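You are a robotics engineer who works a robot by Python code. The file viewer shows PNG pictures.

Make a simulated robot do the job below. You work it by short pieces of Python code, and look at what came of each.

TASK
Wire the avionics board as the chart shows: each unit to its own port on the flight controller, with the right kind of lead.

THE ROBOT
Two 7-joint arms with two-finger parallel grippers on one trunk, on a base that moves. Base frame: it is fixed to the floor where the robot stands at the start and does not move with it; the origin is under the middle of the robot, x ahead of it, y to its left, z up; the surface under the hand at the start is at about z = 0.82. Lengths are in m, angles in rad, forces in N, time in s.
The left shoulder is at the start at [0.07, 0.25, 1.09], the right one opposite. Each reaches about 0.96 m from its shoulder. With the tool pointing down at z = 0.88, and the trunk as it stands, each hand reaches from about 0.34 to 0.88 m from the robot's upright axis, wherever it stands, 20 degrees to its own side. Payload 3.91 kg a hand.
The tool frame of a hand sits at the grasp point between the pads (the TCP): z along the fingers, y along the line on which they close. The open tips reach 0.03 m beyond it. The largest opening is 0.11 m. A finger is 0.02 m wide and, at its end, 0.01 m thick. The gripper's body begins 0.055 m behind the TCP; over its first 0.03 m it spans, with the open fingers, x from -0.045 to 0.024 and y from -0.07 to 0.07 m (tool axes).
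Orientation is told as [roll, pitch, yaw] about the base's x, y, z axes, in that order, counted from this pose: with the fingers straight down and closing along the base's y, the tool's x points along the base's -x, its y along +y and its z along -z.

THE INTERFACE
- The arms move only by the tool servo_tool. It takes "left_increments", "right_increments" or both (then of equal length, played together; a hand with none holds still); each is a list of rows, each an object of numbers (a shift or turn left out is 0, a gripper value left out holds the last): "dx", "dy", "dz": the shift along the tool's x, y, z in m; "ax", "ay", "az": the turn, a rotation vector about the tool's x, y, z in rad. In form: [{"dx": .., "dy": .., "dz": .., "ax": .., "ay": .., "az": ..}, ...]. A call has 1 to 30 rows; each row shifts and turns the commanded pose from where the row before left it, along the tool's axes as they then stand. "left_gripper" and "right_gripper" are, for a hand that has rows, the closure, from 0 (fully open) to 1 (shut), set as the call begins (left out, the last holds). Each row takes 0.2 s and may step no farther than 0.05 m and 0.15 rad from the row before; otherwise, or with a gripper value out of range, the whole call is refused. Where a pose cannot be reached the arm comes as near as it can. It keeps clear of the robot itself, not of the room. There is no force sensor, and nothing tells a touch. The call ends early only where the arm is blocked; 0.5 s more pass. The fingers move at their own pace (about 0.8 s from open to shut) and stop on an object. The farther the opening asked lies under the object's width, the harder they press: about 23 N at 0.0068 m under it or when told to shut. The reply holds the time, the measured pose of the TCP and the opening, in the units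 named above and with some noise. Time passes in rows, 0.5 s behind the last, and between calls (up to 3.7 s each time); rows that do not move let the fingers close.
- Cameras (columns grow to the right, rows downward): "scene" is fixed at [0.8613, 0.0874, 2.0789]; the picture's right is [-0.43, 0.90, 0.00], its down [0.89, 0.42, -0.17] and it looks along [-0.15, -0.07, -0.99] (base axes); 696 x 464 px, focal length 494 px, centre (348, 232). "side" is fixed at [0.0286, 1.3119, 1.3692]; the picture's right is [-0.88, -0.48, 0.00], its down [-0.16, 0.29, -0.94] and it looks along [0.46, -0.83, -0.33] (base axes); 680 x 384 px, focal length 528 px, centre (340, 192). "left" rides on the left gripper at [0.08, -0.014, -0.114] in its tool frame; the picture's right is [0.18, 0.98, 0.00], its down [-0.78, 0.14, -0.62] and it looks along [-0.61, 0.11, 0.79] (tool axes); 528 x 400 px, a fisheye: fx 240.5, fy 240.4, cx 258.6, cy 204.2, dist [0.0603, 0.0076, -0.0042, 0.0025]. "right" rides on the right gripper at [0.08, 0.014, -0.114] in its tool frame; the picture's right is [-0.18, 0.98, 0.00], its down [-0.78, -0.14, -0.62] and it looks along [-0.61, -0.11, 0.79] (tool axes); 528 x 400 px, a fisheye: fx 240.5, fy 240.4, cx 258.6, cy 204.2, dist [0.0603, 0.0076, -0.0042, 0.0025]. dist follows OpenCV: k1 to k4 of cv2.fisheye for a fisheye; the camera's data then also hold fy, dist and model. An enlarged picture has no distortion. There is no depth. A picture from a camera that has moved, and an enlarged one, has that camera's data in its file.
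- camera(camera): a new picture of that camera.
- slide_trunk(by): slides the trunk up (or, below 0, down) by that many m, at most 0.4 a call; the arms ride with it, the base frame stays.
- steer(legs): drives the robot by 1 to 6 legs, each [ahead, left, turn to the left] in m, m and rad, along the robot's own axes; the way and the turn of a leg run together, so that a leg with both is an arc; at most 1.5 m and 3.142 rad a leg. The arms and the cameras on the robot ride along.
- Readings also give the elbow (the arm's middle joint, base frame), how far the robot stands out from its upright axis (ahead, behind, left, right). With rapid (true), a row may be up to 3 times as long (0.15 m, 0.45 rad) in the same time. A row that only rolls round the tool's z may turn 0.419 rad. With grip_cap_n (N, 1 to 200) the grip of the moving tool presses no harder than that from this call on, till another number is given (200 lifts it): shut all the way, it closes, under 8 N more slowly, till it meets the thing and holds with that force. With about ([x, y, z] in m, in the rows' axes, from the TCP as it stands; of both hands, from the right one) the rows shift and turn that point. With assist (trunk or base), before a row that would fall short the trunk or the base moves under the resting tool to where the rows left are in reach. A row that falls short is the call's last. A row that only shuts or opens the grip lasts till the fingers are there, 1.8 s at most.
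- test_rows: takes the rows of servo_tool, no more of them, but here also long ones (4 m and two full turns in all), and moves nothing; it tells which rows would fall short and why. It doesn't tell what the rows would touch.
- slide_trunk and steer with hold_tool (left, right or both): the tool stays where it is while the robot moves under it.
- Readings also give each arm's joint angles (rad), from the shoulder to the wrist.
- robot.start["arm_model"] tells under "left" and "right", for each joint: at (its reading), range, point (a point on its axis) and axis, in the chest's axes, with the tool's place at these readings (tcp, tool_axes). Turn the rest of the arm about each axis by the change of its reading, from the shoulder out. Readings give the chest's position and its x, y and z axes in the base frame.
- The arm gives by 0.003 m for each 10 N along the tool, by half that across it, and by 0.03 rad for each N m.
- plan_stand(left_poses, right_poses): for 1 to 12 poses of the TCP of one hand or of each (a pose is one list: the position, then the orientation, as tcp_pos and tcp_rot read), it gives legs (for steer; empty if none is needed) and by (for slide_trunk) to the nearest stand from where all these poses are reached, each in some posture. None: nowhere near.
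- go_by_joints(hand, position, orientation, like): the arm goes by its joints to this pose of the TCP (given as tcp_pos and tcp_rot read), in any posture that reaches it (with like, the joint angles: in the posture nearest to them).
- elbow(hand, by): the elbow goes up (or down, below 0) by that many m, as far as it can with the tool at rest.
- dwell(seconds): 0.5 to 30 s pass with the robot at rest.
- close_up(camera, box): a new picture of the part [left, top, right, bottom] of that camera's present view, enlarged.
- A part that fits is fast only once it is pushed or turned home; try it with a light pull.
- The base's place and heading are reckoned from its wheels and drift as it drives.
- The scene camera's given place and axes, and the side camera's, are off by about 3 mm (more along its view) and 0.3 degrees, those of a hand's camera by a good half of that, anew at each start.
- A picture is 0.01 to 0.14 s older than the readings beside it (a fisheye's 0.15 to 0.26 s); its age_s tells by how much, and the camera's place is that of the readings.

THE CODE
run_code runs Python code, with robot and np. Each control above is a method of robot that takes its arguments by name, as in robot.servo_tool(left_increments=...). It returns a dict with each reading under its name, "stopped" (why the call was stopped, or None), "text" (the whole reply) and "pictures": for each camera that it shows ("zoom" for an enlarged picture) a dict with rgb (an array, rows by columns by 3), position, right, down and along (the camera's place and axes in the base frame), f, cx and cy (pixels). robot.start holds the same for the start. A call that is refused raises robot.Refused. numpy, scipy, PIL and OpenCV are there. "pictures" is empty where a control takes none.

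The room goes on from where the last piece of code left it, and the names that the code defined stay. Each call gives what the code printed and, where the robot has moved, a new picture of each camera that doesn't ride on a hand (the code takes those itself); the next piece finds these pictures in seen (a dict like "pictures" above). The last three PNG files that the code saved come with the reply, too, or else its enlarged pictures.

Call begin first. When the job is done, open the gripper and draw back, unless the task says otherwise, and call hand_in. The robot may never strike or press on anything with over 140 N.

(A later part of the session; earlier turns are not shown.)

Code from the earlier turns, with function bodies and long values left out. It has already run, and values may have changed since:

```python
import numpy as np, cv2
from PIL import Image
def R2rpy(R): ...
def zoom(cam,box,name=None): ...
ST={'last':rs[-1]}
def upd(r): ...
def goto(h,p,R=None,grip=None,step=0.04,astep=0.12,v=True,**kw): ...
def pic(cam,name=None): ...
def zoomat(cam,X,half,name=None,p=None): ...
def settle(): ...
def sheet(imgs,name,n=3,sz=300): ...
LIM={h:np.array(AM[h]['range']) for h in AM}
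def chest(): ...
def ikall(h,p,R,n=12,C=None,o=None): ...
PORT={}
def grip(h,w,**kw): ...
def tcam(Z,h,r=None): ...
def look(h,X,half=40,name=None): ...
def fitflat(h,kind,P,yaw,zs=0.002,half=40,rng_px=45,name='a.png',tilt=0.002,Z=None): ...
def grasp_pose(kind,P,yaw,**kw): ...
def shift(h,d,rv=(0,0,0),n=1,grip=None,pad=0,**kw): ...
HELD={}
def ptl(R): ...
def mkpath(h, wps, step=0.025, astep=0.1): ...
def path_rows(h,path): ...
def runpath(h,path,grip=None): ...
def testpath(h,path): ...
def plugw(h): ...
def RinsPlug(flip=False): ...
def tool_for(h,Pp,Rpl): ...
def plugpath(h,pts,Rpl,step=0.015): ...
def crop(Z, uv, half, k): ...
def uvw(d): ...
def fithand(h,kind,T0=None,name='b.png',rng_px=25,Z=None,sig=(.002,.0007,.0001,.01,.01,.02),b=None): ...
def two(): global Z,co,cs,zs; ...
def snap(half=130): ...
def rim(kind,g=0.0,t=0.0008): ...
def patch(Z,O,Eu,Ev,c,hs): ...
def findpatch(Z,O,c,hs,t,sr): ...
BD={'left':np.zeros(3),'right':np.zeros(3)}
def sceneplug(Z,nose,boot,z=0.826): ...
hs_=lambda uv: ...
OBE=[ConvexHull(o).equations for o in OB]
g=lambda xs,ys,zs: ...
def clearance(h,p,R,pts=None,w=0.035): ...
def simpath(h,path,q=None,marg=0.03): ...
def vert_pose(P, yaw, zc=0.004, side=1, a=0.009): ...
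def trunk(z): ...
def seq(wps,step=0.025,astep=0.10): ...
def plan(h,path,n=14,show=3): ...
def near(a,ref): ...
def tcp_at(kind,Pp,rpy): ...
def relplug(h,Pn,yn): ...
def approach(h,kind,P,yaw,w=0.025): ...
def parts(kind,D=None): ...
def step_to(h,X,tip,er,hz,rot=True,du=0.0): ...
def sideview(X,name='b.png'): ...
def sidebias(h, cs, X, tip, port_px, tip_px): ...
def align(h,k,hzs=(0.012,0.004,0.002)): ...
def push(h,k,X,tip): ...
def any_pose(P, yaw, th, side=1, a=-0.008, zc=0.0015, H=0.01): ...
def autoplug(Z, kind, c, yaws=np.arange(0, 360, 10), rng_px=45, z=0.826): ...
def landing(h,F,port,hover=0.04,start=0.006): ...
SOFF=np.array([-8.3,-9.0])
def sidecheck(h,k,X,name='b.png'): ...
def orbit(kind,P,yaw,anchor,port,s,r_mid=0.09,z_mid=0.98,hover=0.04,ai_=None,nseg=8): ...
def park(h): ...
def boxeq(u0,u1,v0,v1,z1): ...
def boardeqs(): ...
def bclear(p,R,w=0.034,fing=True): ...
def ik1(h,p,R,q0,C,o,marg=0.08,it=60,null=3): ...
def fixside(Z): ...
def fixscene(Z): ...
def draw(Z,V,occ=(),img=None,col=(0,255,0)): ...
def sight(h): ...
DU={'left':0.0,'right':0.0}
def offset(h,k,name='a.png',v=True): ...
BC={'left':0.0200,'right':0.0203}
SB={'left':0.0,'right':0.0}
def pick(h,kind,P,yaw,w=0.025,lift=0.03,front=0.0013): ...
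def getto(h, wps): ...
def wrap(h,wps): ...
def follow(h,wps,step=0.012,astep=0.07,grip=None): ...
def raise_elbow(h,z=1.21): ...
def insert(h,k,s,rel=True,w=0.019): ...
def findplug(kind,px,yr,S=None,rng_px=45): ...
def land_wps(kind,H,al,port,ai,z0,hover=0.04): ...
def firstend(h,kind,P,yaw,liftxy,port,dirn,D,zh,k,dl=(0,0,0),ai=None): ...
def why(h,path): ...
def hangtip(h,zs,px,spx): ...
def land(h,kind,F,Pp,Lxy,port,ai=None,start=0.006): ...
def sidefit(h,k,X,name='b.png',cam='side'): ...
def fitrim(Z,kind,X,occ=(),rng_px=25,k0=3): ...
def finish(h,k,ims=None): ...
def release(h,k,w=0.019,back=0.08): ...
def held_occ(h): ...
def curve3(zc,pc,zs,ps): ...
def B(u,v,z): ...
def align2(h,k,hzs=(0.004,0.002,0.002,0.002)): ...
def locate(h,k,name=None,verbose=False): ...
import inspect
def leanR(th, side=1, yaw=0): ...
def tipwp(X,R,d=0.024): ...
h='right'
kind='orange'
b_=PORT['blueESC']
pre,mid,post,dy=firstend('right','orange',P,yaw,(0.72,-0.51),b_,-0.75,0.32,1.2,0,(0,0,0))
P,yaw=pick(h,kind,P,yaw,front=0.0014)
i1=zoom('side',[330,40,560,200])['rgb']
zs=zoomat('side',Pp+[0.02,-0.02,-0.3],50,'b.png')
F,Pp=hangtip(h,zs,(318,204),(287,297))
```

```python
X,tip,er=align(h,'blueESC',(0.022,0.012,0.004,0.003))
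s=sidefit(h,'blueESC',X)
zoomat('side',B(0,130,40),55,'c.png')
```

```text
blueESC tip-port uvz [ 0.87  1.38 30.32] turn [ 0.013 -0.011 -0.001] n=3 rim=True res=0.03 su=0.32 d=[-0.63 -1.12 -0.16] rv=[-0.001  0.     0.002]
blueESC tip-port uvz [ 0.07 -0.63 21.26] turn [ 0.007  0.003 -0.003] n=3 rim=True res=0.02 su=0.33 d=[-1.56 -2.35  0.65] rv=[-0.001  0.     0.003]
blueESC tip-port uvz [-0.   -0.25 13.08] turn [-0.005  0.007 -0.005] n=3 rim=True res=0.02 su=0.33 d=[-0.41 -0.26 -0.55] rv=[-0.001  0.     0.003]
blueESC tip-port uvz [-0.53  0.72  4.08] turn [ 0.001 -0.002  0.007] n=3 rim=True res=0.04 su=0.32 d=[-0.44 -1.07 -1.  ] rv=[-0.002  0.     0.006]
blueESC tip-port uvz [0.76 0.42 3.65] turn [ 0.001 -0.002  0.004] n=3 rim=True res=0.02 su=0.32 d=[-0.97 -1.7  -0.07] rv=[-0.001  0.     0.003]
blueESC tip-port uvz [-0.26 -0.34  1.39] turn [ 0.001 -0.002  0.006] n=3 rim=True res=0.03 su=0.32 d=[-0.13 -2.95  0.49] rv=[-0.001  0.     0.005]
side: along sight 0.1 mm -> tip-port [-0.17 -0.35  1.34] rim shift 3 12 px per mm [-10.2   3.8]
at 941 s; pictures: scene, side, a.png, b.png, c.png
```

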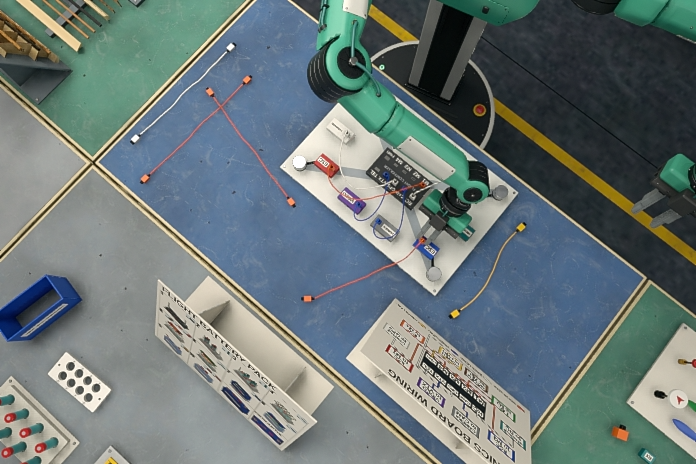

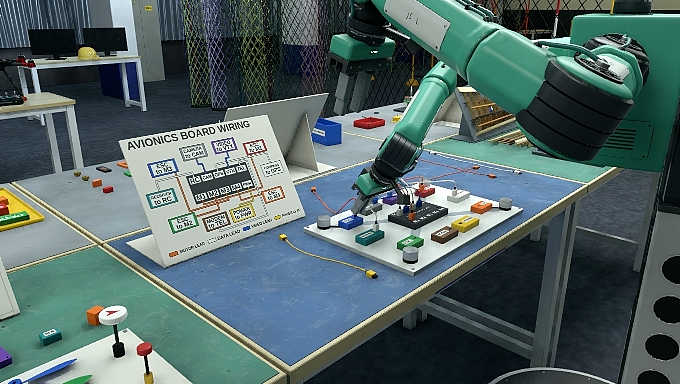

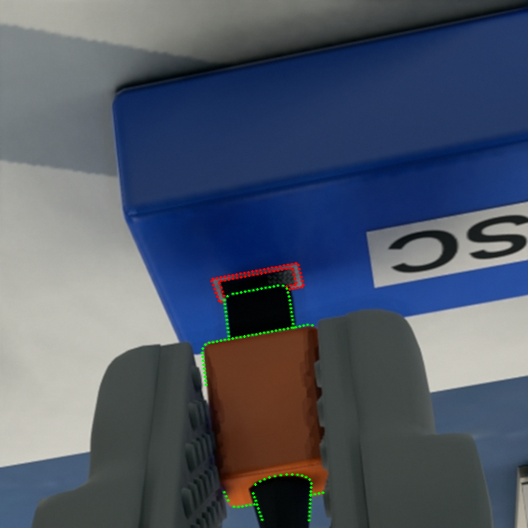

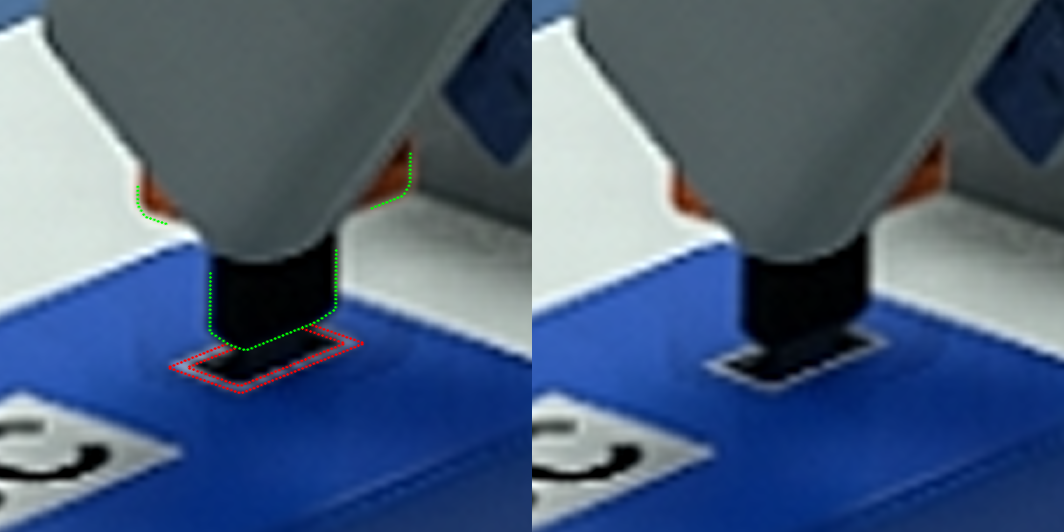

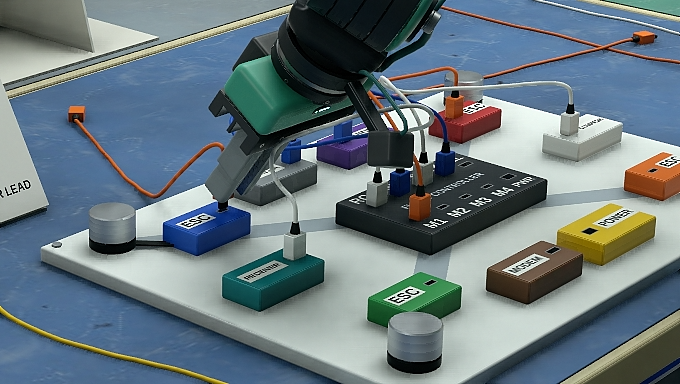

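```python
ok=insert(h,'blueESC',0.0001,w=0.02)
zoom('side',[290,130,520,280],'c.png')
```

```text
blueESC tip-port uvz [-0.21 -0.35  1.39] turn [ 0.001 -0.002  0.005] n=3 rim=True res=0.02 su=0.32 d=[-0.09 -2.95  0.45] rv=[-0.001  0.     0.004]
blueESC tip-port uvz [ 0.34 -0.07 -2.36] turn [0.001 0.001 0.004] n=2 rim=True res=0.00 su=0.32 d=[-2.06 -1.37  1.56] rv=[-0.001  0.     0.003]
blueESC tip-port uvz [-0.71  0.09 -7.84] turn [0.008 0.009 0.005] n=1 rim=False res=0.00 su=3.08 d=[-0.46 -1.32 -0.18] rv=[-0.  0.  0.]
blueESC tip-port uvz [-0.79  0.2  -7.86] turn [ 0.003 -0.006  0.002] n=1 rim=False res=0.00 su=3.00 d=[-0.52 -1.28 -0.19] rv=[-0.  0.  0.]
depth pressed -8.24, under pull -8.33 mm [-32.91, 0.09, 20.16] 0.57
holds: True
seated: gap 0.02 mm turn [ 0.009  0.012 -0.002] {'n': 81, 'inl': 0.81, 'med': 0.56} n=2 rim=False res=0.00 su=1.03 d=[-0.69 -1.86 -0.03] rv=[-0.  0.  0.]
at 952 s; pictures: scene, side, a.png, b.png, c.png
```

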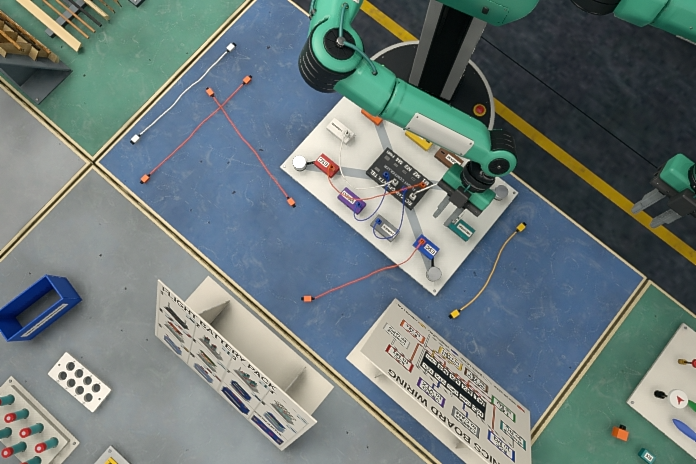

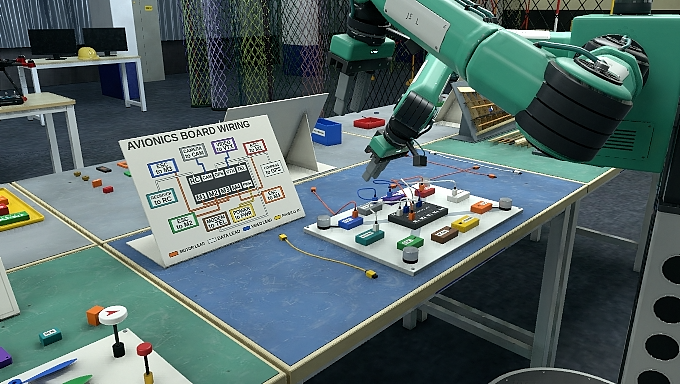

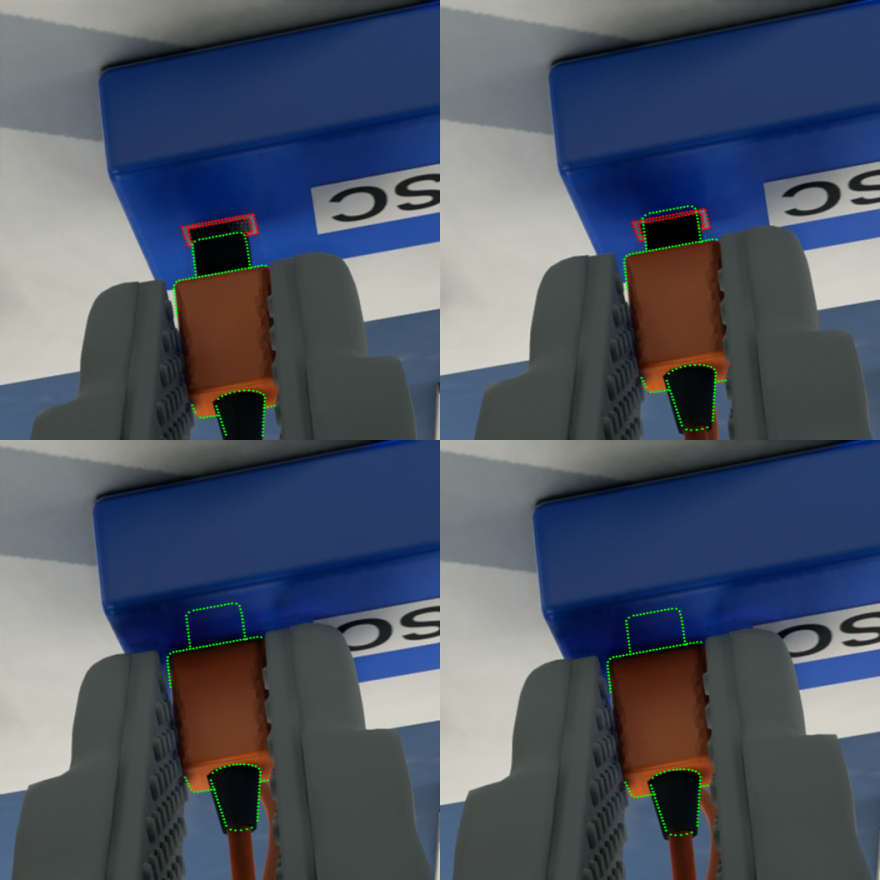

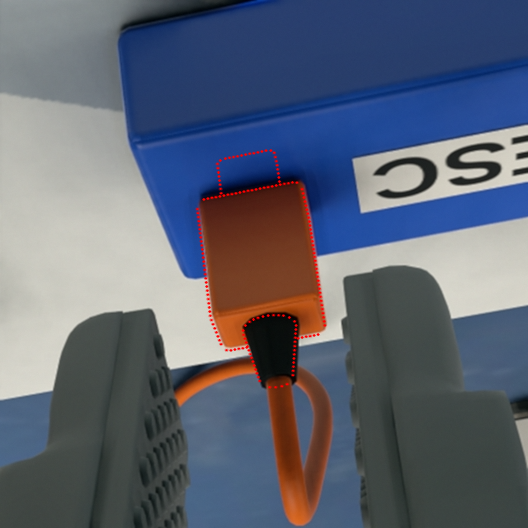

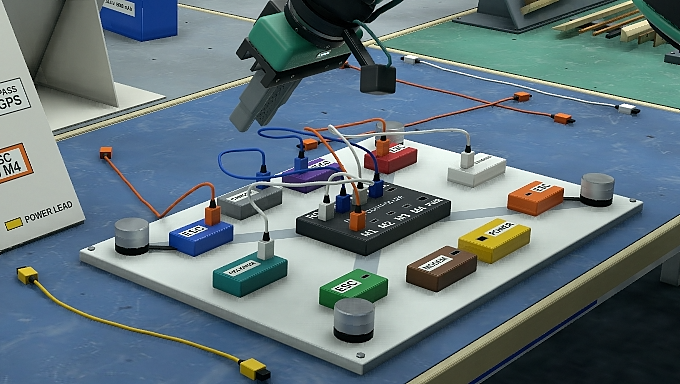

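```python
S=pic('scene')
P,yaw=findplug('orange',(307,299),(-95,-35),S)
print('clear',clearance('right',*grasp_pose(kind,P,yaw)),bclear(*grasp_pose(kind,P,yaw)))
for hh in ('right','left'):
  for s in (-1,1):
    pre,mid,post,df,dy=orbit(kind,P,yaw,PORT['blueESC'],PORT['M3'],s=s,r_mid=0.2,z_mid=1.03,hover=0.06)
    print(hh,s,df,dy)
    res=plan(hh,seq(pre+mid+post),show=2)
    if not res: why(hh,seq(pre+mid+post))
```

```text
orange [ 0.8591 -0.0321  0.826 ] -62
clear 0.02253189946631723 0.0824
right -1 -103 -133
right 1 257 227
left -1 -103 -133
start [ 1.35  0.23 -1.36  0.85  1.9  -0.74  2.39] {'ok': True, 'margin': np.float64(0.15), 'elbow': np.float64(1.09), 'clear': np.float64(-0.005), 'q': array([ 1.38,  0.5 , -2.08,  2.24,  0.41, -1.32,  1.81])}
start [ 1.6   0.2  -1.99  0.85  2.71 -0.55  2.09] {'ok': True, 'margin': np.float64(0.15), 'elbow': np.float64(1.09), 'clear': np.float64(-0.005), 'q': array([ 1.38,  0.5 , -2.08,  2.24,  0.41, -1.32,  1.81])}
left 1 257 227
   [ 1.47  0.24 -1.65  0.85 -0.92  0.64 -0.84] {'ok': False, 'at': '50/65', 'q': array([ 1.87,  1.29, -1.98,  2.3 , -1.49,  1.07,  2.87])} [0.4216 0.2526 1.0454]
   [ 1.22  0.18 -1.01  0.85 -1.58  0.89 -0.72] {'ok': False, 'at': '50/65', 'q': array([ 1.82,  1.29, -1.92,  2.3 , -1.5 ,  1.08,  2.87])} [0.4216 0.2526 1.0454]
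at 952 s; pictures: a.png
```

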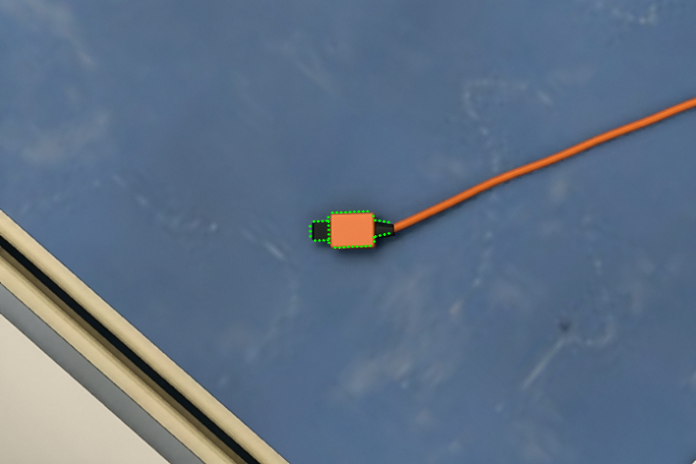

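```python
pt,Rt=grasp_pose(kind,P,yaw)
for dz in (0,0.05,0.1): print('tilted',dz,[(round(m,2),np.round(q,2)) for m,q,pts in ikall('right',pt+[0,0,dz],Rt,10)][:2])
for th in (0,0.2,0.35,0.5):
  for side in (1,-1):
    p,R=any_pose(P,yaw,th,side)
    r=ikall('right',p,R,10); print(th,side,[(round(m,2),np.round(q,2),round(clearance('right',p,R,pts),3)) for m,q,pts in r][:1])
    r=ikall('left',p,R,10); print('   left',[(round(m,2),np.round(q,2),round(clearance('left',p,R,pts),3)) for m,q,pts in r][:1])
```

```text
tilted 0 []
tilted 0.05 []
tilted 0.1 []
0 1 []
   left []
0 -1 []
   left []
0.2 1 []
   left []
0.2 -1 []
   left []
0.35 1 []
   left []
0.35 -1 []
   left []
0.5 1 []
   left []
0.5 -1 []
   left []
at 952 s; pictures: none, as the robot has not moved
```

```python
C,o=chest(); print(o)
for zc in (1.2,1.15,1.1,1.05):
  o2=o+[0,0,zc-o[2]]
  for hh in ('right','left'):
    r=ikall(hh,pt,Rt,10,C,o2); print(zc,hh,'tilted',[(round(m,2),round(clearance(hh,pt,Rt,pts),3),round(pts[3][2],2)) for m,q,pts in r][:3])
  for th in (0,0.25):
    for side in (1,-1):
      p,R=any_pose(P,yaw,th,side)
      r=ikall('right',p,R,8,C,o2); print('    ',th,side,[(round(m,2),np.round(q,2),round(clearance('right',p,R,pts),3),round(pts[3][2],2)) for m,q,pts in r][:1])
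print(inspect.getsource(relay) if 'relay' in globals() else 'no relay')
```

```text
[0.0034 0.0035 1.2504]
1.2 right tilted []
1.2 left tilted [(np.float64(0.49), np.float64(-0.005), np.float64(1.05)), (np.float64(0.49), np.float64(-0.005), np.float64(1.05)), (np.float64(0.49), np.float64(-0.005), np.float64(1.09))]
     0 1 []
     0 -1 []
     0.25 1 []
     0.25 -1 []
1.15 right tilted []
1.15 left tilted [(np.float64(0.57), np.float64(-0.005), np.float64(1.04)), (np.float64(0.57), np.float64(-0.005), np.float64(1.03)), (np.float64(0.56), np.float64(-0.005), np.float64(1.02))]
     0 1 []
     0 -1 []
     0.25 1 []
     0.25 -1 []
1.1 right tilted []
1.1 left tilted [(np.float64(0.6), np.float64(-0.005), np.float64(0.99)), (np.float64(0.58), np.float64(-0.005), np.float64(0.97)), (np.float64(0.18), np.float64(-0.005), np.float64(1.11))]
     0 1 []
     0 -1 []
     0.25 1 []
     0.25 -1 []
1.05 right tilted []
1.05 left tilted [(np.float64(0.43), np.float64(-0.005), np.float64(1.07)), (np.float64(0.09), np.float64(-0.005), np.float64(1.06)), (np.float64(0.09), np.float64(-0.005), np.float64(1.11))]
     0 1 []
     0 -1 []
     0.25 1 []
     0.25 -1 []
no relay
at 952 s; pictures: none, as the robot has not moved
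```

```python
for yd in (-62,-57,-52,-47,-42,-37):
    p,R=grasp_pose(kind,P,np.radians(yd))
    for zc in (1.25,1.18):
        o2=o+[0,0,zc-o[2]]; r=ikall('left',p,R,8,C,o2); r2=ikall('right',p,R,8,C,o2)
        print(yd,zc,'L',[(round(m,2),round(clearance('left',p,R,pts),3),round(pts[3][2],2)) for m,q,pts in r][:1],'R',[(round(m,2),round(clearance('right',p,R,pts),3),round(pts[3][2],2)) for m,q,pts in r2][:1])
for e in OBE: print(np.round(e,3))
```

```text
-62 1.25 L [(np.float64(0.17), np.float64(-0.004), np.float64(1.1))] R []
-62 1.18 L [(np.float64(0.52), np.float64(-0.005), np.float64(1.04))] R []
-57 1.25 L [(np.float64(0.43), np.float64(0.006), np.float64(1.07))] R []
-57 1.18 L [(np.float64(0.57), np.float64(0.005), np.float64(1.06))] R []
-52 1.25 L [(np.float64(0.5), np.float64(0.015), np.float64(1.08))] R []
-52 1.18 L [(np.float64(0.6), np.float64(0.015), np.float64(1.06))] R []
-47 1.25 L [(np.float64(0.52), np.float64(0.026), np.float64(1.1))] R []
-47 1.18 L [(np.float64(0.61), np.float64(0.026), np.float64(1.07))] R []
-42 1.25 L [(np.float64(0.5), np.float64(0.04), np.float64(1.13))] R []
-42 1.18 L [(np.float64(0.62), np.float64(0.04), np.float64(1.05))] R [(np.float64(0.09), np.float64(0.04), np.float64(1.06))]
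-37 1.25 L [(np.float64(0.32), np.float64(0.055), np.float64(0.98))] R []
-37 1.18 L [(np.float64(0.54), np.float64(0.055), np.float64(1.12))] R [(np.float64(0.21), np.float64(0.055), np.float64(1.07))]
[[-0.026 -0.001 -1.     0.847]
 [-0.007  0.002 -1.     0.829]
 [-0.258 -0.966  0.006  0.36 ]
 [-0.848  0.228  0.479  0.21 ]
 [-0.846  0.223  0.484  0.206]
 [ 0.258  0.966 -0.006 -0.782]
 [ 0.954 -0.252  0.16  -1.001]
 [ 0.954 -0.252  0.16  -1.001]]
[[-0.959  0.251  0.133  0.837]
 [ 0.25   0.968 -0.002 -0.377]
 [ 0.837 -0.222  0.5   -1.403]
 [-0.956  0.257  0.143  0.825]
 [-0.283 -0.959  0.007 -0.013]
 [ 0.84  -0.23   0.492 -1.399]
 [-0.    -0.    -1.     0.822]
 [-0.    -0.    -1.     0.822]]
at 952 s; pictures: none, as the robot has not moved
```

```python
park('right'); h='left'
yg=np.radians(-44); c=P-0.009*np.array([np.cos(yaw),np.sin(yaw),0]); Pg=c+0.009*np.array([np.cos(yg),np.sin(yg),0])
Pn=np.array([0.825,-0.035,P[2]]); yn=np.radians(-25)
p1,R1=grasp_pose(kind,Pg,yg); p2,R2=grasp_pose(kind,Pn,yn); a1=R2rpy(R1); a2=near(R2rpy(R2),a1[2])
pre,mid,post,df,dy=orbit(kind,Pn,yn,PORT['blueESC'],PORT['M3'],s=-1,r_mid=0.2,z_mid=1.03,hover=0.06)
off=a2[2]-pre[0][1][2]; rest=[(p,np.array(a)+[0,0,off]) for p,a in pre[2:]+mid+post]
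wps=[(p1+[-0.12,0,0.3],a1),(p1+[-0.03,0,0.12],a1),(p1+[0,0,0.035],a1),(p1,a1),(p2,a2)]+rest
print(df,dy,off); res=plan(h,seq(wps))
getto(h,wps); follow(h,wps[1:3],0.02,grip=1-0.036/0.11); settle()
P,yaw,inf=fitflat(h,kind,P,yaw,name='a.png'); print(P,np.degrees(yaw),inf)
```

```text
right at [ 0.4487 -0.47    1.1991] err mm [-1.3  0.  -0.9] rot err [ 0.001 -0.003 -0.001] q [ 1.95  1.55 -1.58  2.15 -1.59  1.68 -2.29] w 0.0201
-99 -170 0.0
start [ 1.64  0.5  -1.66  1.62 -2.01  0.64  0.62] {'ok': True, 'margin': np.float64(0.09), 'elbow': np.float64(1.07), 'clear': np.float64(0.032), 'q': array([ 1.4 ,  0.49, -2.12,  2.23, -2.74,  1.3 , -1.31])}
start [ 1.2   0.41 -1.05  1.62 -2.19  1.02  0.32] {'ok': True, 'margin': np.float64(0.09), 'elbow': np.float64(1.07), 'clear': np.float64(0.032), 'q': array([ 1.4 ,  0.49, -2.12,  2.23, -2.74,  1.3 , -1.31])}
start [ 0.8  -0.1  -0.29  1.62  0.49 -1.48  2.92] {'ok': True, 'margin': np.float64(0.03), 'elbow': np.float64(0.94), 'clear': np.float64(0.032), 'q': array([ 1.35,  0.51, -2.07,  2.23,  0.39, -1.32,  1.79])}
start [ 1.61  0.5  -1.63  1.62 -2.02  0.66  0.6 ] {'ok': True, 'margin': np.float64(0.09), 'elbow': np.float64(1.07), 'clear': np.float64(0.032), 'q': array([ 1.4 ,  0.49, -2.12,  2.23, -2.74,  1.3 , -1.31])}
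left joints [ 1.63  0.51 -1.64  1.64 -2.02  0.66  0.62] err mm [ 1.  -0.3  0.1] elbow [0.4308, 0.4272, 1.2764]
left at [ 0.8377 -0.0095  0.8839] err mm [-0.9 -1.   1.4] rot err [ 0.002 -0.004 -0.001] q [ 1.23  0.2  -1.66  0.86 -1.53  0.27 -0.23] w 0.0361
[ 0.8585 -0.0322  0.8257] -63.73096771018533 {'n': 142, 'inl': 0.85, 'med': 0.23, 'tilt': [0.0, 0.0]}
at 970 s; pictures: scene, side, a.png
```

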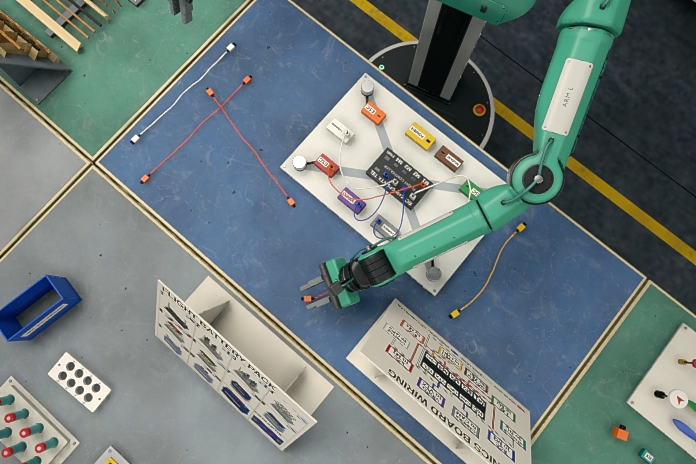

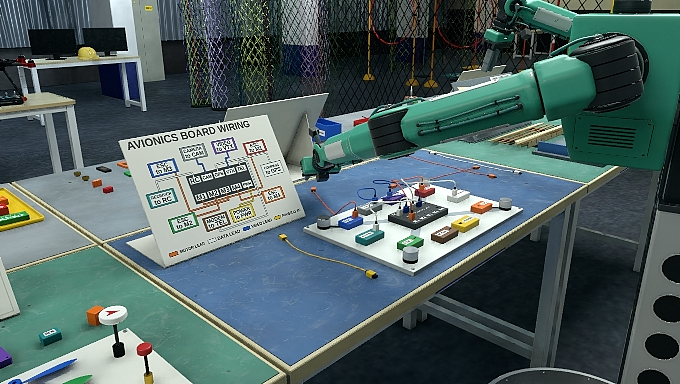

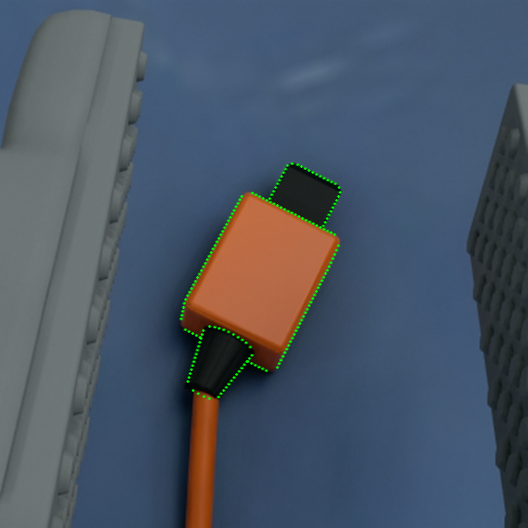

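```python
c=P-0.009*np.array([np.cos(yaw),np.sin(yaw),0]); Pg=c+0.009*np.array([np.cos(yg),np.sin(yg),0]); Pg[2]=0.826
p1,R1=grasp_pose(kind,Pg,yg)
goto(h,p1+[0,0,0.001],R1,step=0.01); settle()
r=grip(h,0); print(r['left_width'])
i1=look(h,Pg,40)['rgb']
assert 0.0115<r['left_width']<0.015
shift(h,[0,0,0.008],n=2)
goto(h,p2+[0,0,0.009],R2,step=0.008,astep=0.06); goto(h,p2+[0,0,0.001],R2,step=0.005); settle()
grip(h,0.028); shift(h,[0,0,0.01],n=2,pad=1)
P,yaw,inf=fitflat(h,kind,Pn,yn,name='a.png'); print(P,np.degrees(yaw),inf); Image.fromarray(i1).save('b.png')
```

```text
left at [ 0.8384 -0.0093  0.8492] err mm [ 0.1 -0.9  0.7] rot err [ 0.    -0.003 -0.001] w 0.0361
0.0128
left at [ 0.7947 -0.0213  0.8558] err mm [-1.7  0.3 -0.7] rot err [ 0.    -0.007 -0.002] w 0.0128
left at [ 0.7973 -0.0231  0.8488] err mm [ 0.9 -1.5  0.3] rot err [-0.004 -0.004 -0.004] w 0.0128
[ 0.8283 -0.0418  0.8265] -35.67774880653679 {'n': 159, 'inl': 0.82, 'med': 0.4, 'tilt': [0.0, 0.0]}
at 978 s; pictures: scene, side, a.png, b.png
```

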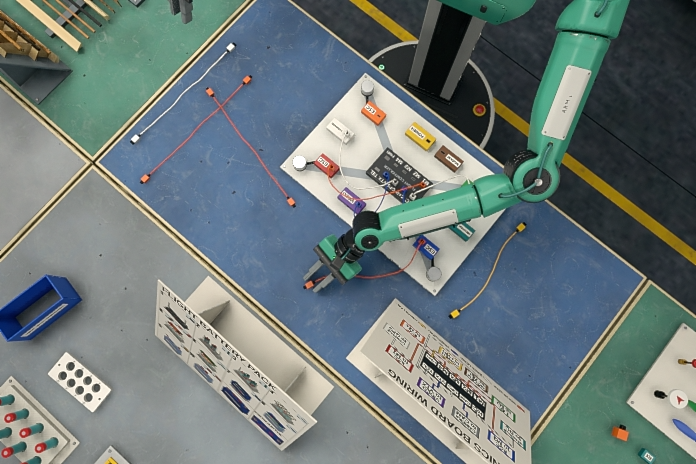

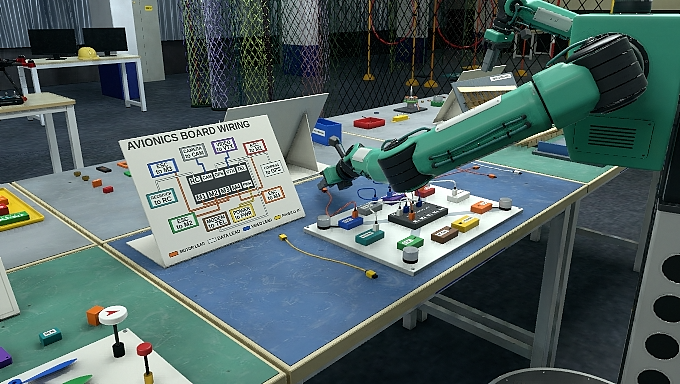

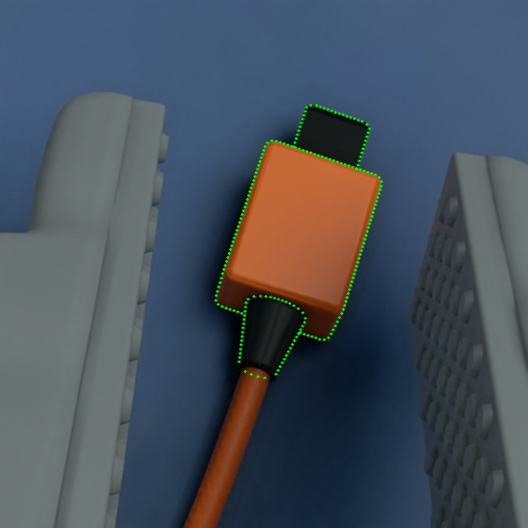

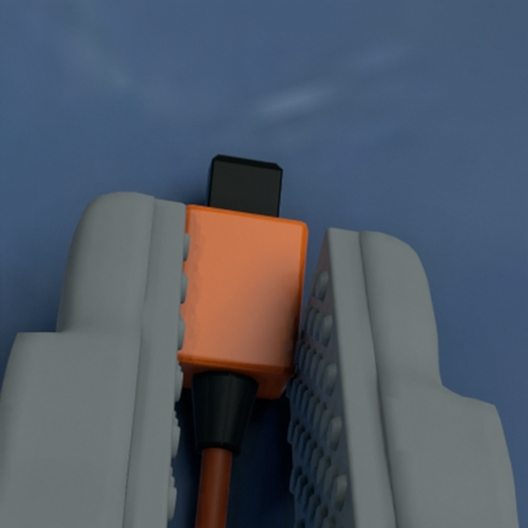

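```python
pre,mid,post,df,dy=orbit(kind,P,yaw,PORT['blueESC'],PORT['M3'],s=-1,r_mid=0.21,z_mid=1.03,hover=0.07)
path=mkpath(h,wrap(h,pre[2:]+mid+post)); print(df,dy,simpath(h,path),testpath(h,path),ST['last']['left_elbow'])
P,yaw=pick(h,kind,P,yaw,front=0.0011)
```

```text
-98 -159 {'ok': True, 'margin': np.float64(0.12), 'elbow': np.float64(1.07), 'clear': np.float64(0.076), 'q': array([ 1.4 ,  0.49, -2.12,  2.24, -2.74,  1.3 , -1.3 ])} every row is in reach [0.412, 0.3114, 1.0532]
low [ 0.8295 -0.0401  0.8268] -0.622 {'n': 164, 'inl': 0.82, 'med': 0.32, 'tilt': [0.001, 0.0]}
  tcp in plug [-32.2    0.09  21.75] a at contact depth -31.41 0.81
  tcp in plug [-31.53  -0.68  20.27] a at contact depth -31.47 0.81
  tcp in plug [-31.43  -0.68  19.35] a at contact depth -31.82 0.81
  tcp in plug [-31.44  -0.69  19.43] a at contact depth -31.80 0.81
width 0.0132
in hand {'n': 97, 'inl': 0.91, 'med': 0.19, 'tcp_in_plug': [-31.98, -0.22, 20.15], 'rot': [-0.003, -0.003, -0.002]} 0.0132
free-range fit [-31.94, -0.23, 20.08]
at 986 s; pictures: scene, side, a.png, b.png
```

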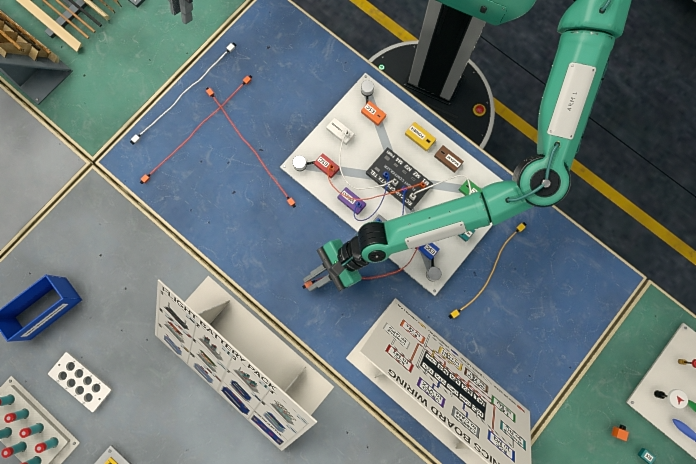

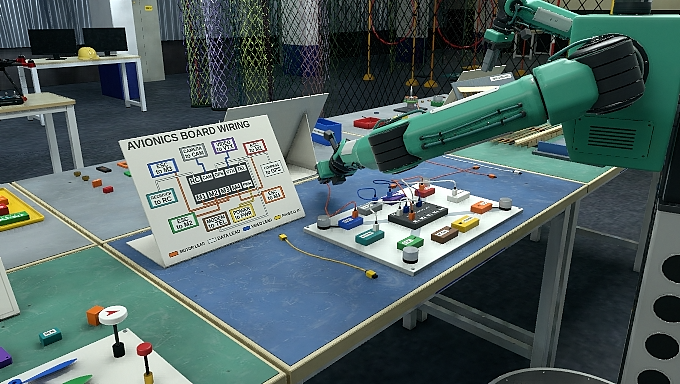

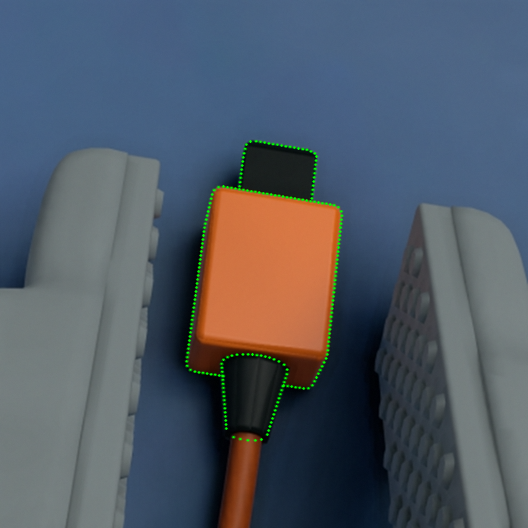

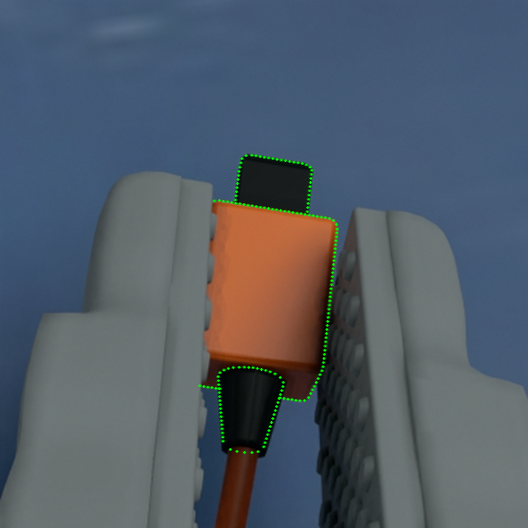

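```python
follow(h,mid[:5]); settle()
i1=zoom('side',[290,100,520,250])['rgb']
follow(h,mid[5:],0.008); settle()
i2=zoom('side',[290,120,520,270])['rgb']; sheet([i1,i2],'a.png',1,680)
zoom('scene',[300,110,520,290],'b.png'); print(ST['last']['left_elbow'])
```

```text
left at [ 0.52   -0.0271  1.0588] err mm [-2.1  0.3 -1. ] rot err [-0.007 -0.001  0.   ] q [ 1.78  0.19 -1.82  1.81 -1.64  1.48 -0.91] w 0.0132
left at [0.4391 0.066  0.9507] err mm [ 1.3 -0.6 -1.5] rot err [ 0.003 -0.001  0.002] q [ 1.75  0.39 -2.26  2.35 -2.55  1.22 -1.11] w 0.0132
[0.4405, 0.3882, 1.3062]
at 1001 s; pictures: scene, side, a.png, b.png
```

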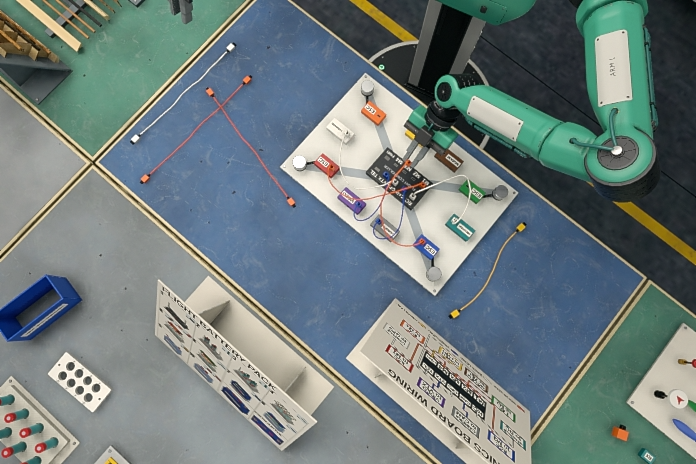

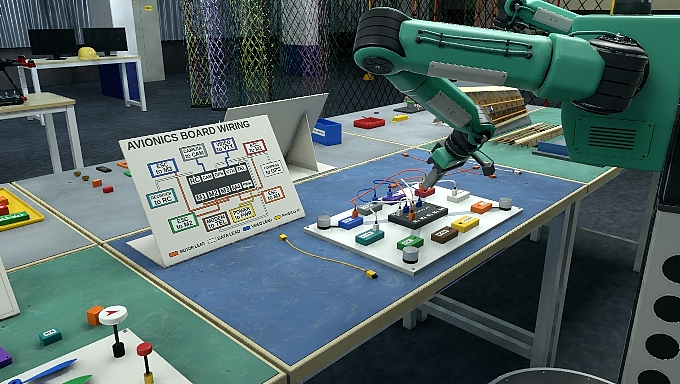

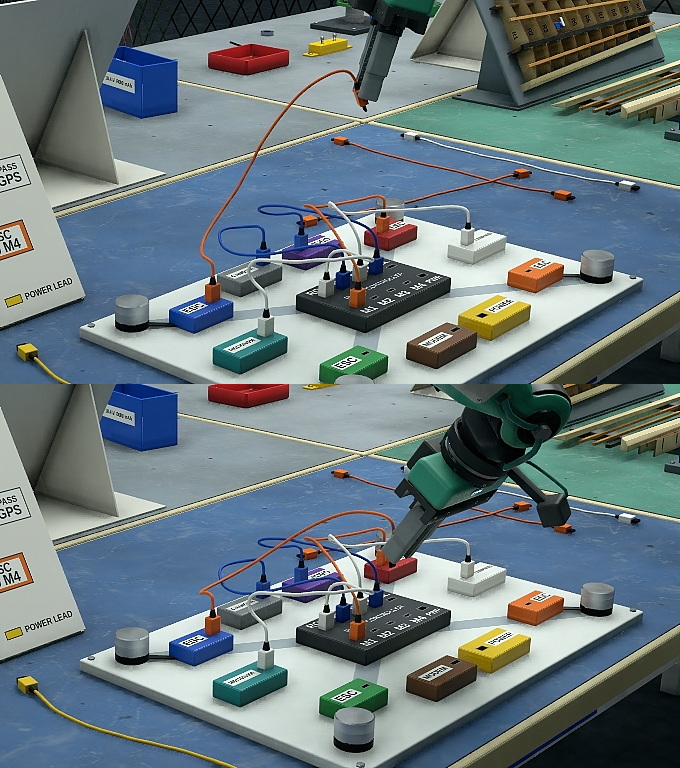

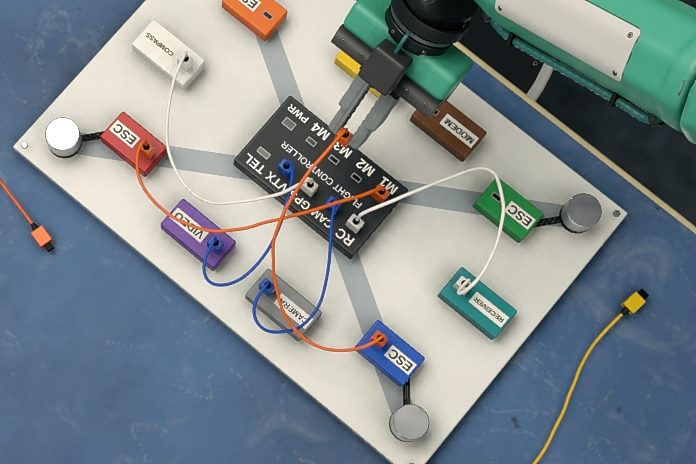

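```python
T,inf=fithand(h,kind,b=HELD[h]['b'],name=None); print(inf); HELD[h]['T']=T
X,tip,er=align(h,'M3',(0.03,0.012,0.004,0.003))
s=sidefit(h,'M3',X)
```

```text
{'n': 97, 'inl': 0.89, 'med': 0.53, 'tcp_in_plug': [-31.99, -0.27, 20.14], 'rot': [-0.006, -0.008, -0.001]}
M3 tip-port uvz [ 0.52  1.61 61.37] turn [-0.006 -0.007 -0.009] n=11 rim=True res=0.31 su=0.06 d=[-0.77 -2.26 -0.76] rv=[-0.001 -0.001 -0.001]
M3 tip-port uvz [-0.19  0.23 29.87] turn [0.004 0.006 0.001] n=11 rim=True res=0.36 su=0.06 d=[-0.22 -1.18  0.45] rv=[-0.001 -0.002  0.   ]
M3 tip-port uvz [ 0.11 -0.4  12.24] turn [-0.002 -0.009 -0.   ] n=9 rim=True res=0.36 su=0.06 d=[-1.19 -1.92 -0.45] rv=[-0.001  0.002  0.   ]
M3 tip-port uvz [ 0.88 -0.43  3.56] turn [ 0.     0.003 -0.   ] n=8 rim=True res=0.36 su=0.06 d=[-1.79 -1.89  0.47] rv=[-0.001  0.    -0.002]
M3 tip-port uvz [-0.33 -0.28  3.2 ] turn [0.    0.003 0.   ] n=8 rim=True res=0.37 su=0.06 d=[-1.18 -0.96 -0.97] rv=[-0.001  0.    -0.002]
side: along sight 0.2 mm -> tip-port [-0.15 -0.26  3.11] rim shift 17 -28 px per mm [-13.4   4.1]
at 1005 s; pictures: scene, side, a.png, b.png
```

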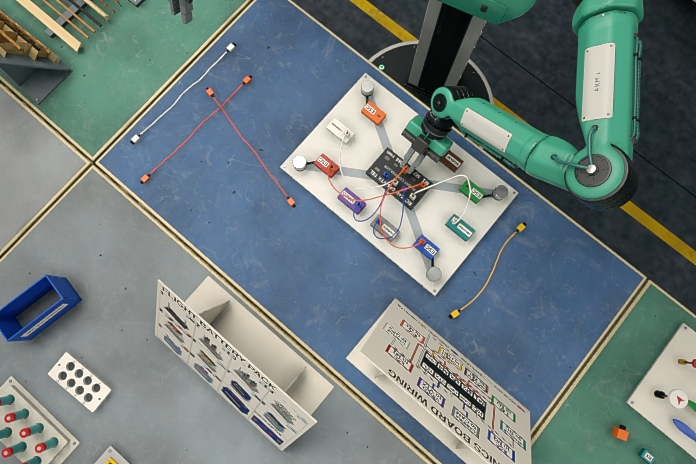

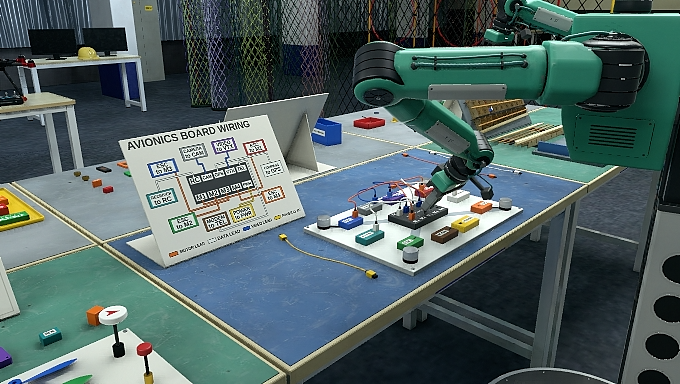

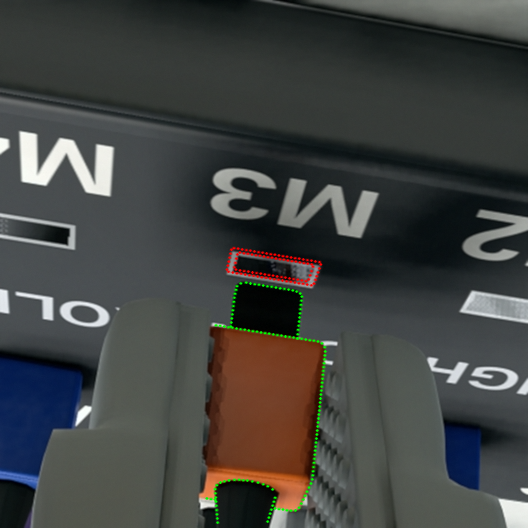

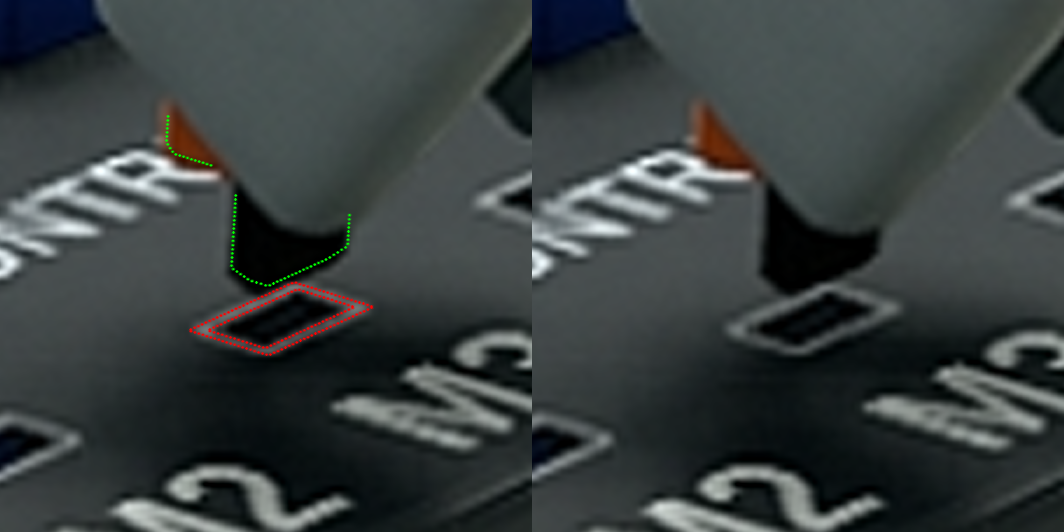

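```python
ok=insert(h,'M3',0.0004,w=0.019)
zoom('scene',[300,110,520,290],'c.png')
```

```text
M3 tip-port uvz [ 0.17 -0.24  2.94] turn [ 0.     0.003 -0.   ] n=8 rim=True res=0.37 su=0.06 d=[-1.33 -0.98 -0.9 ] rv=[-0.     0.001 -0.002]
M3 tip-port uvz [-0.01  0.59 -1.48] turn [0.001 0.005 0.   ] n=8 rim=True res=0.38 su=0.06 d=[-0.13 -1.44 -1.04] rv=[-0.    -0.    -0.002]
M3 tip-port uvz [ 0.2   0.12 -8.03] turn [0.003 0.018 0.001] n=6 rim=False res=0.04 su=0.06 d=[-3.09 -3.08  0.09] rv=[-0.001 -0.002 -0.001]
M3 tip-port uvz [ 0.02  0.17 -7.86] turn [ 0.003 -0.001  0.002] n=6 rim=False res=0.03 su=0.06 d=[-2.55 -1.09 -0.86] rv=[-0.001 -0.001  0.002]
depth pressed -7.92, under pull -7.84 mm [-31.49, -0.28, 20.15] 0.54
holds: True
seated: gap 0.43 mm turn [-0.006  0.012 -0.017] {'n': 84, 'inl': 0.89, 'med': 0.24} n=7 rim=False res=0.03 su=0.07 d=[-0.42 -0.8   0.28] rv=[ 0.    -0.001  0.001]
at 1014 s; pictures: scene, side, a.png, b.png, c.png
```

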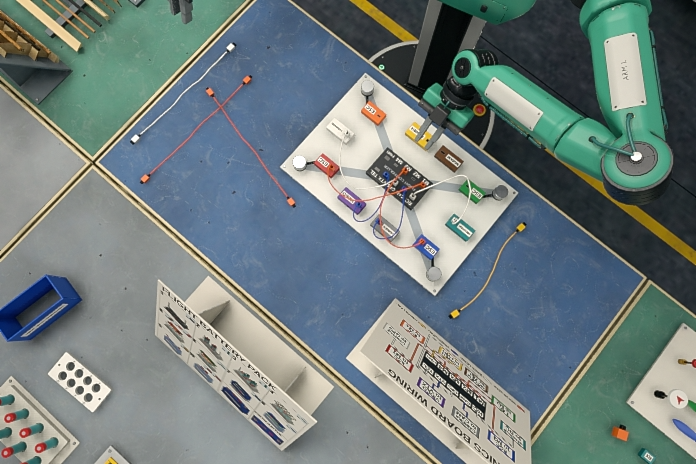

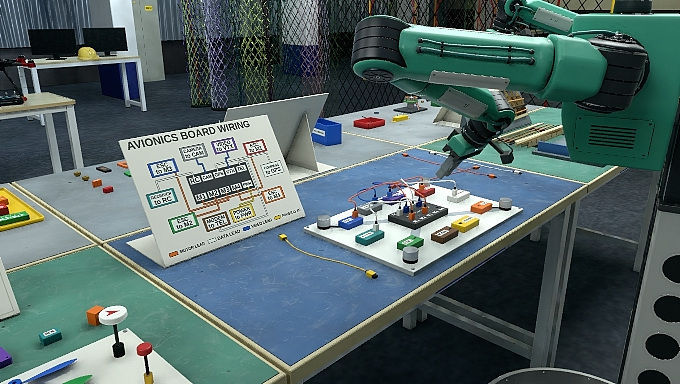

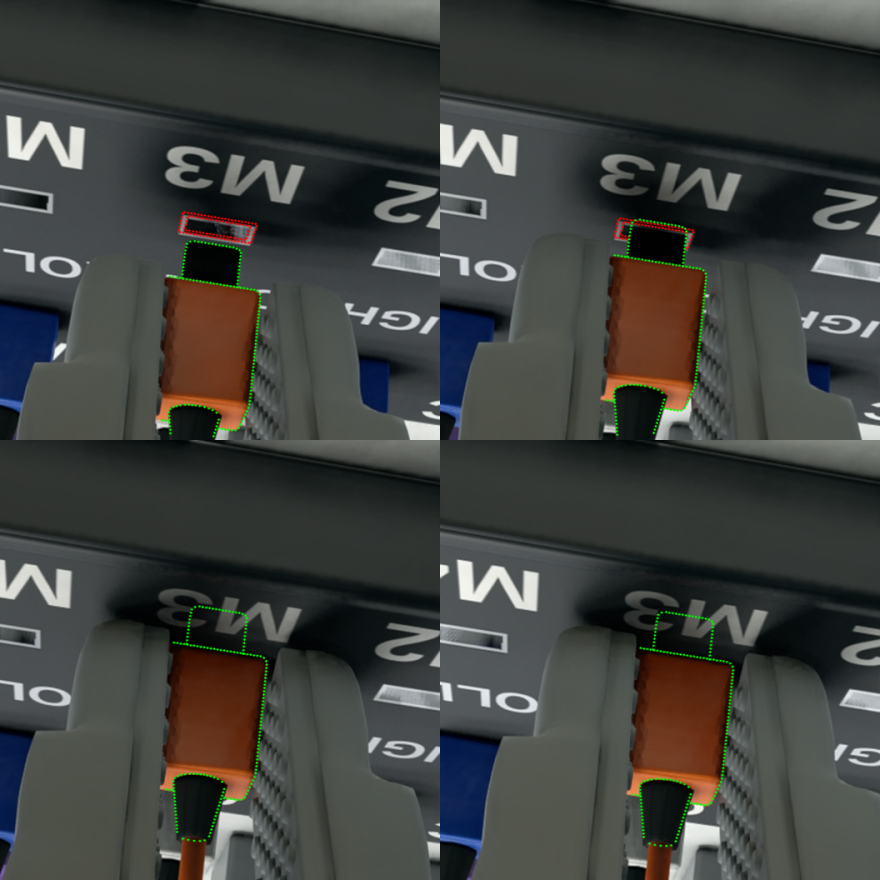

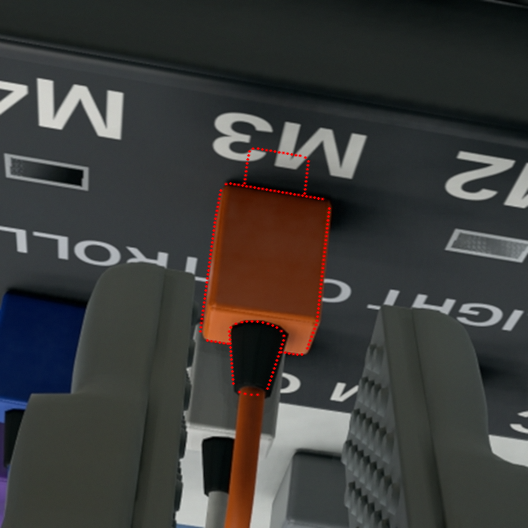

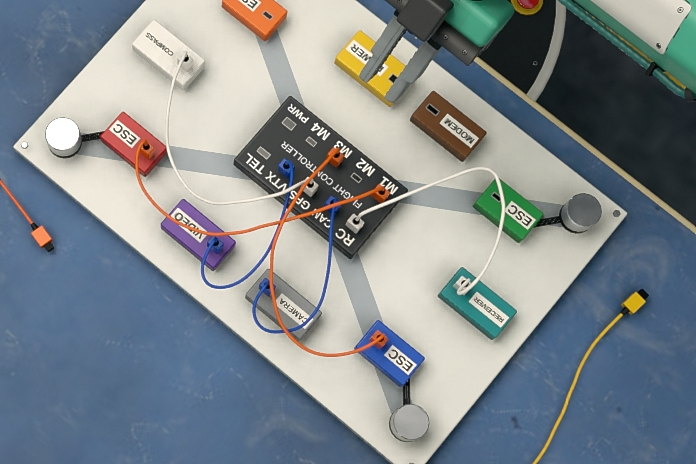

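```python
park('left')
print(LIM['right'],BC,SOFF,SB,DU,BD)
```

```text
no park path
[[-1.1519  2.9671]
 [-0.4014  2.5656]
 [-2.5656  2.5656]
 [ 0.0349  2.5133]
 [-2.8623  2.8623]
 [-2.0071  2.0071]
 [-3.002   3.002 ]] {'left': 0.02, 'right': 0.02} [-8.3 -9. ] {'left': 0.0, 'right': 0.0} {'left': 0.0, 'right': 0.0} {'left': array([-0.0006, -0.0007,  0.0003]), 'right': array([-0.0012, -0.0016, -0.    ])}
at 1014 s; pictures: scene, side
```

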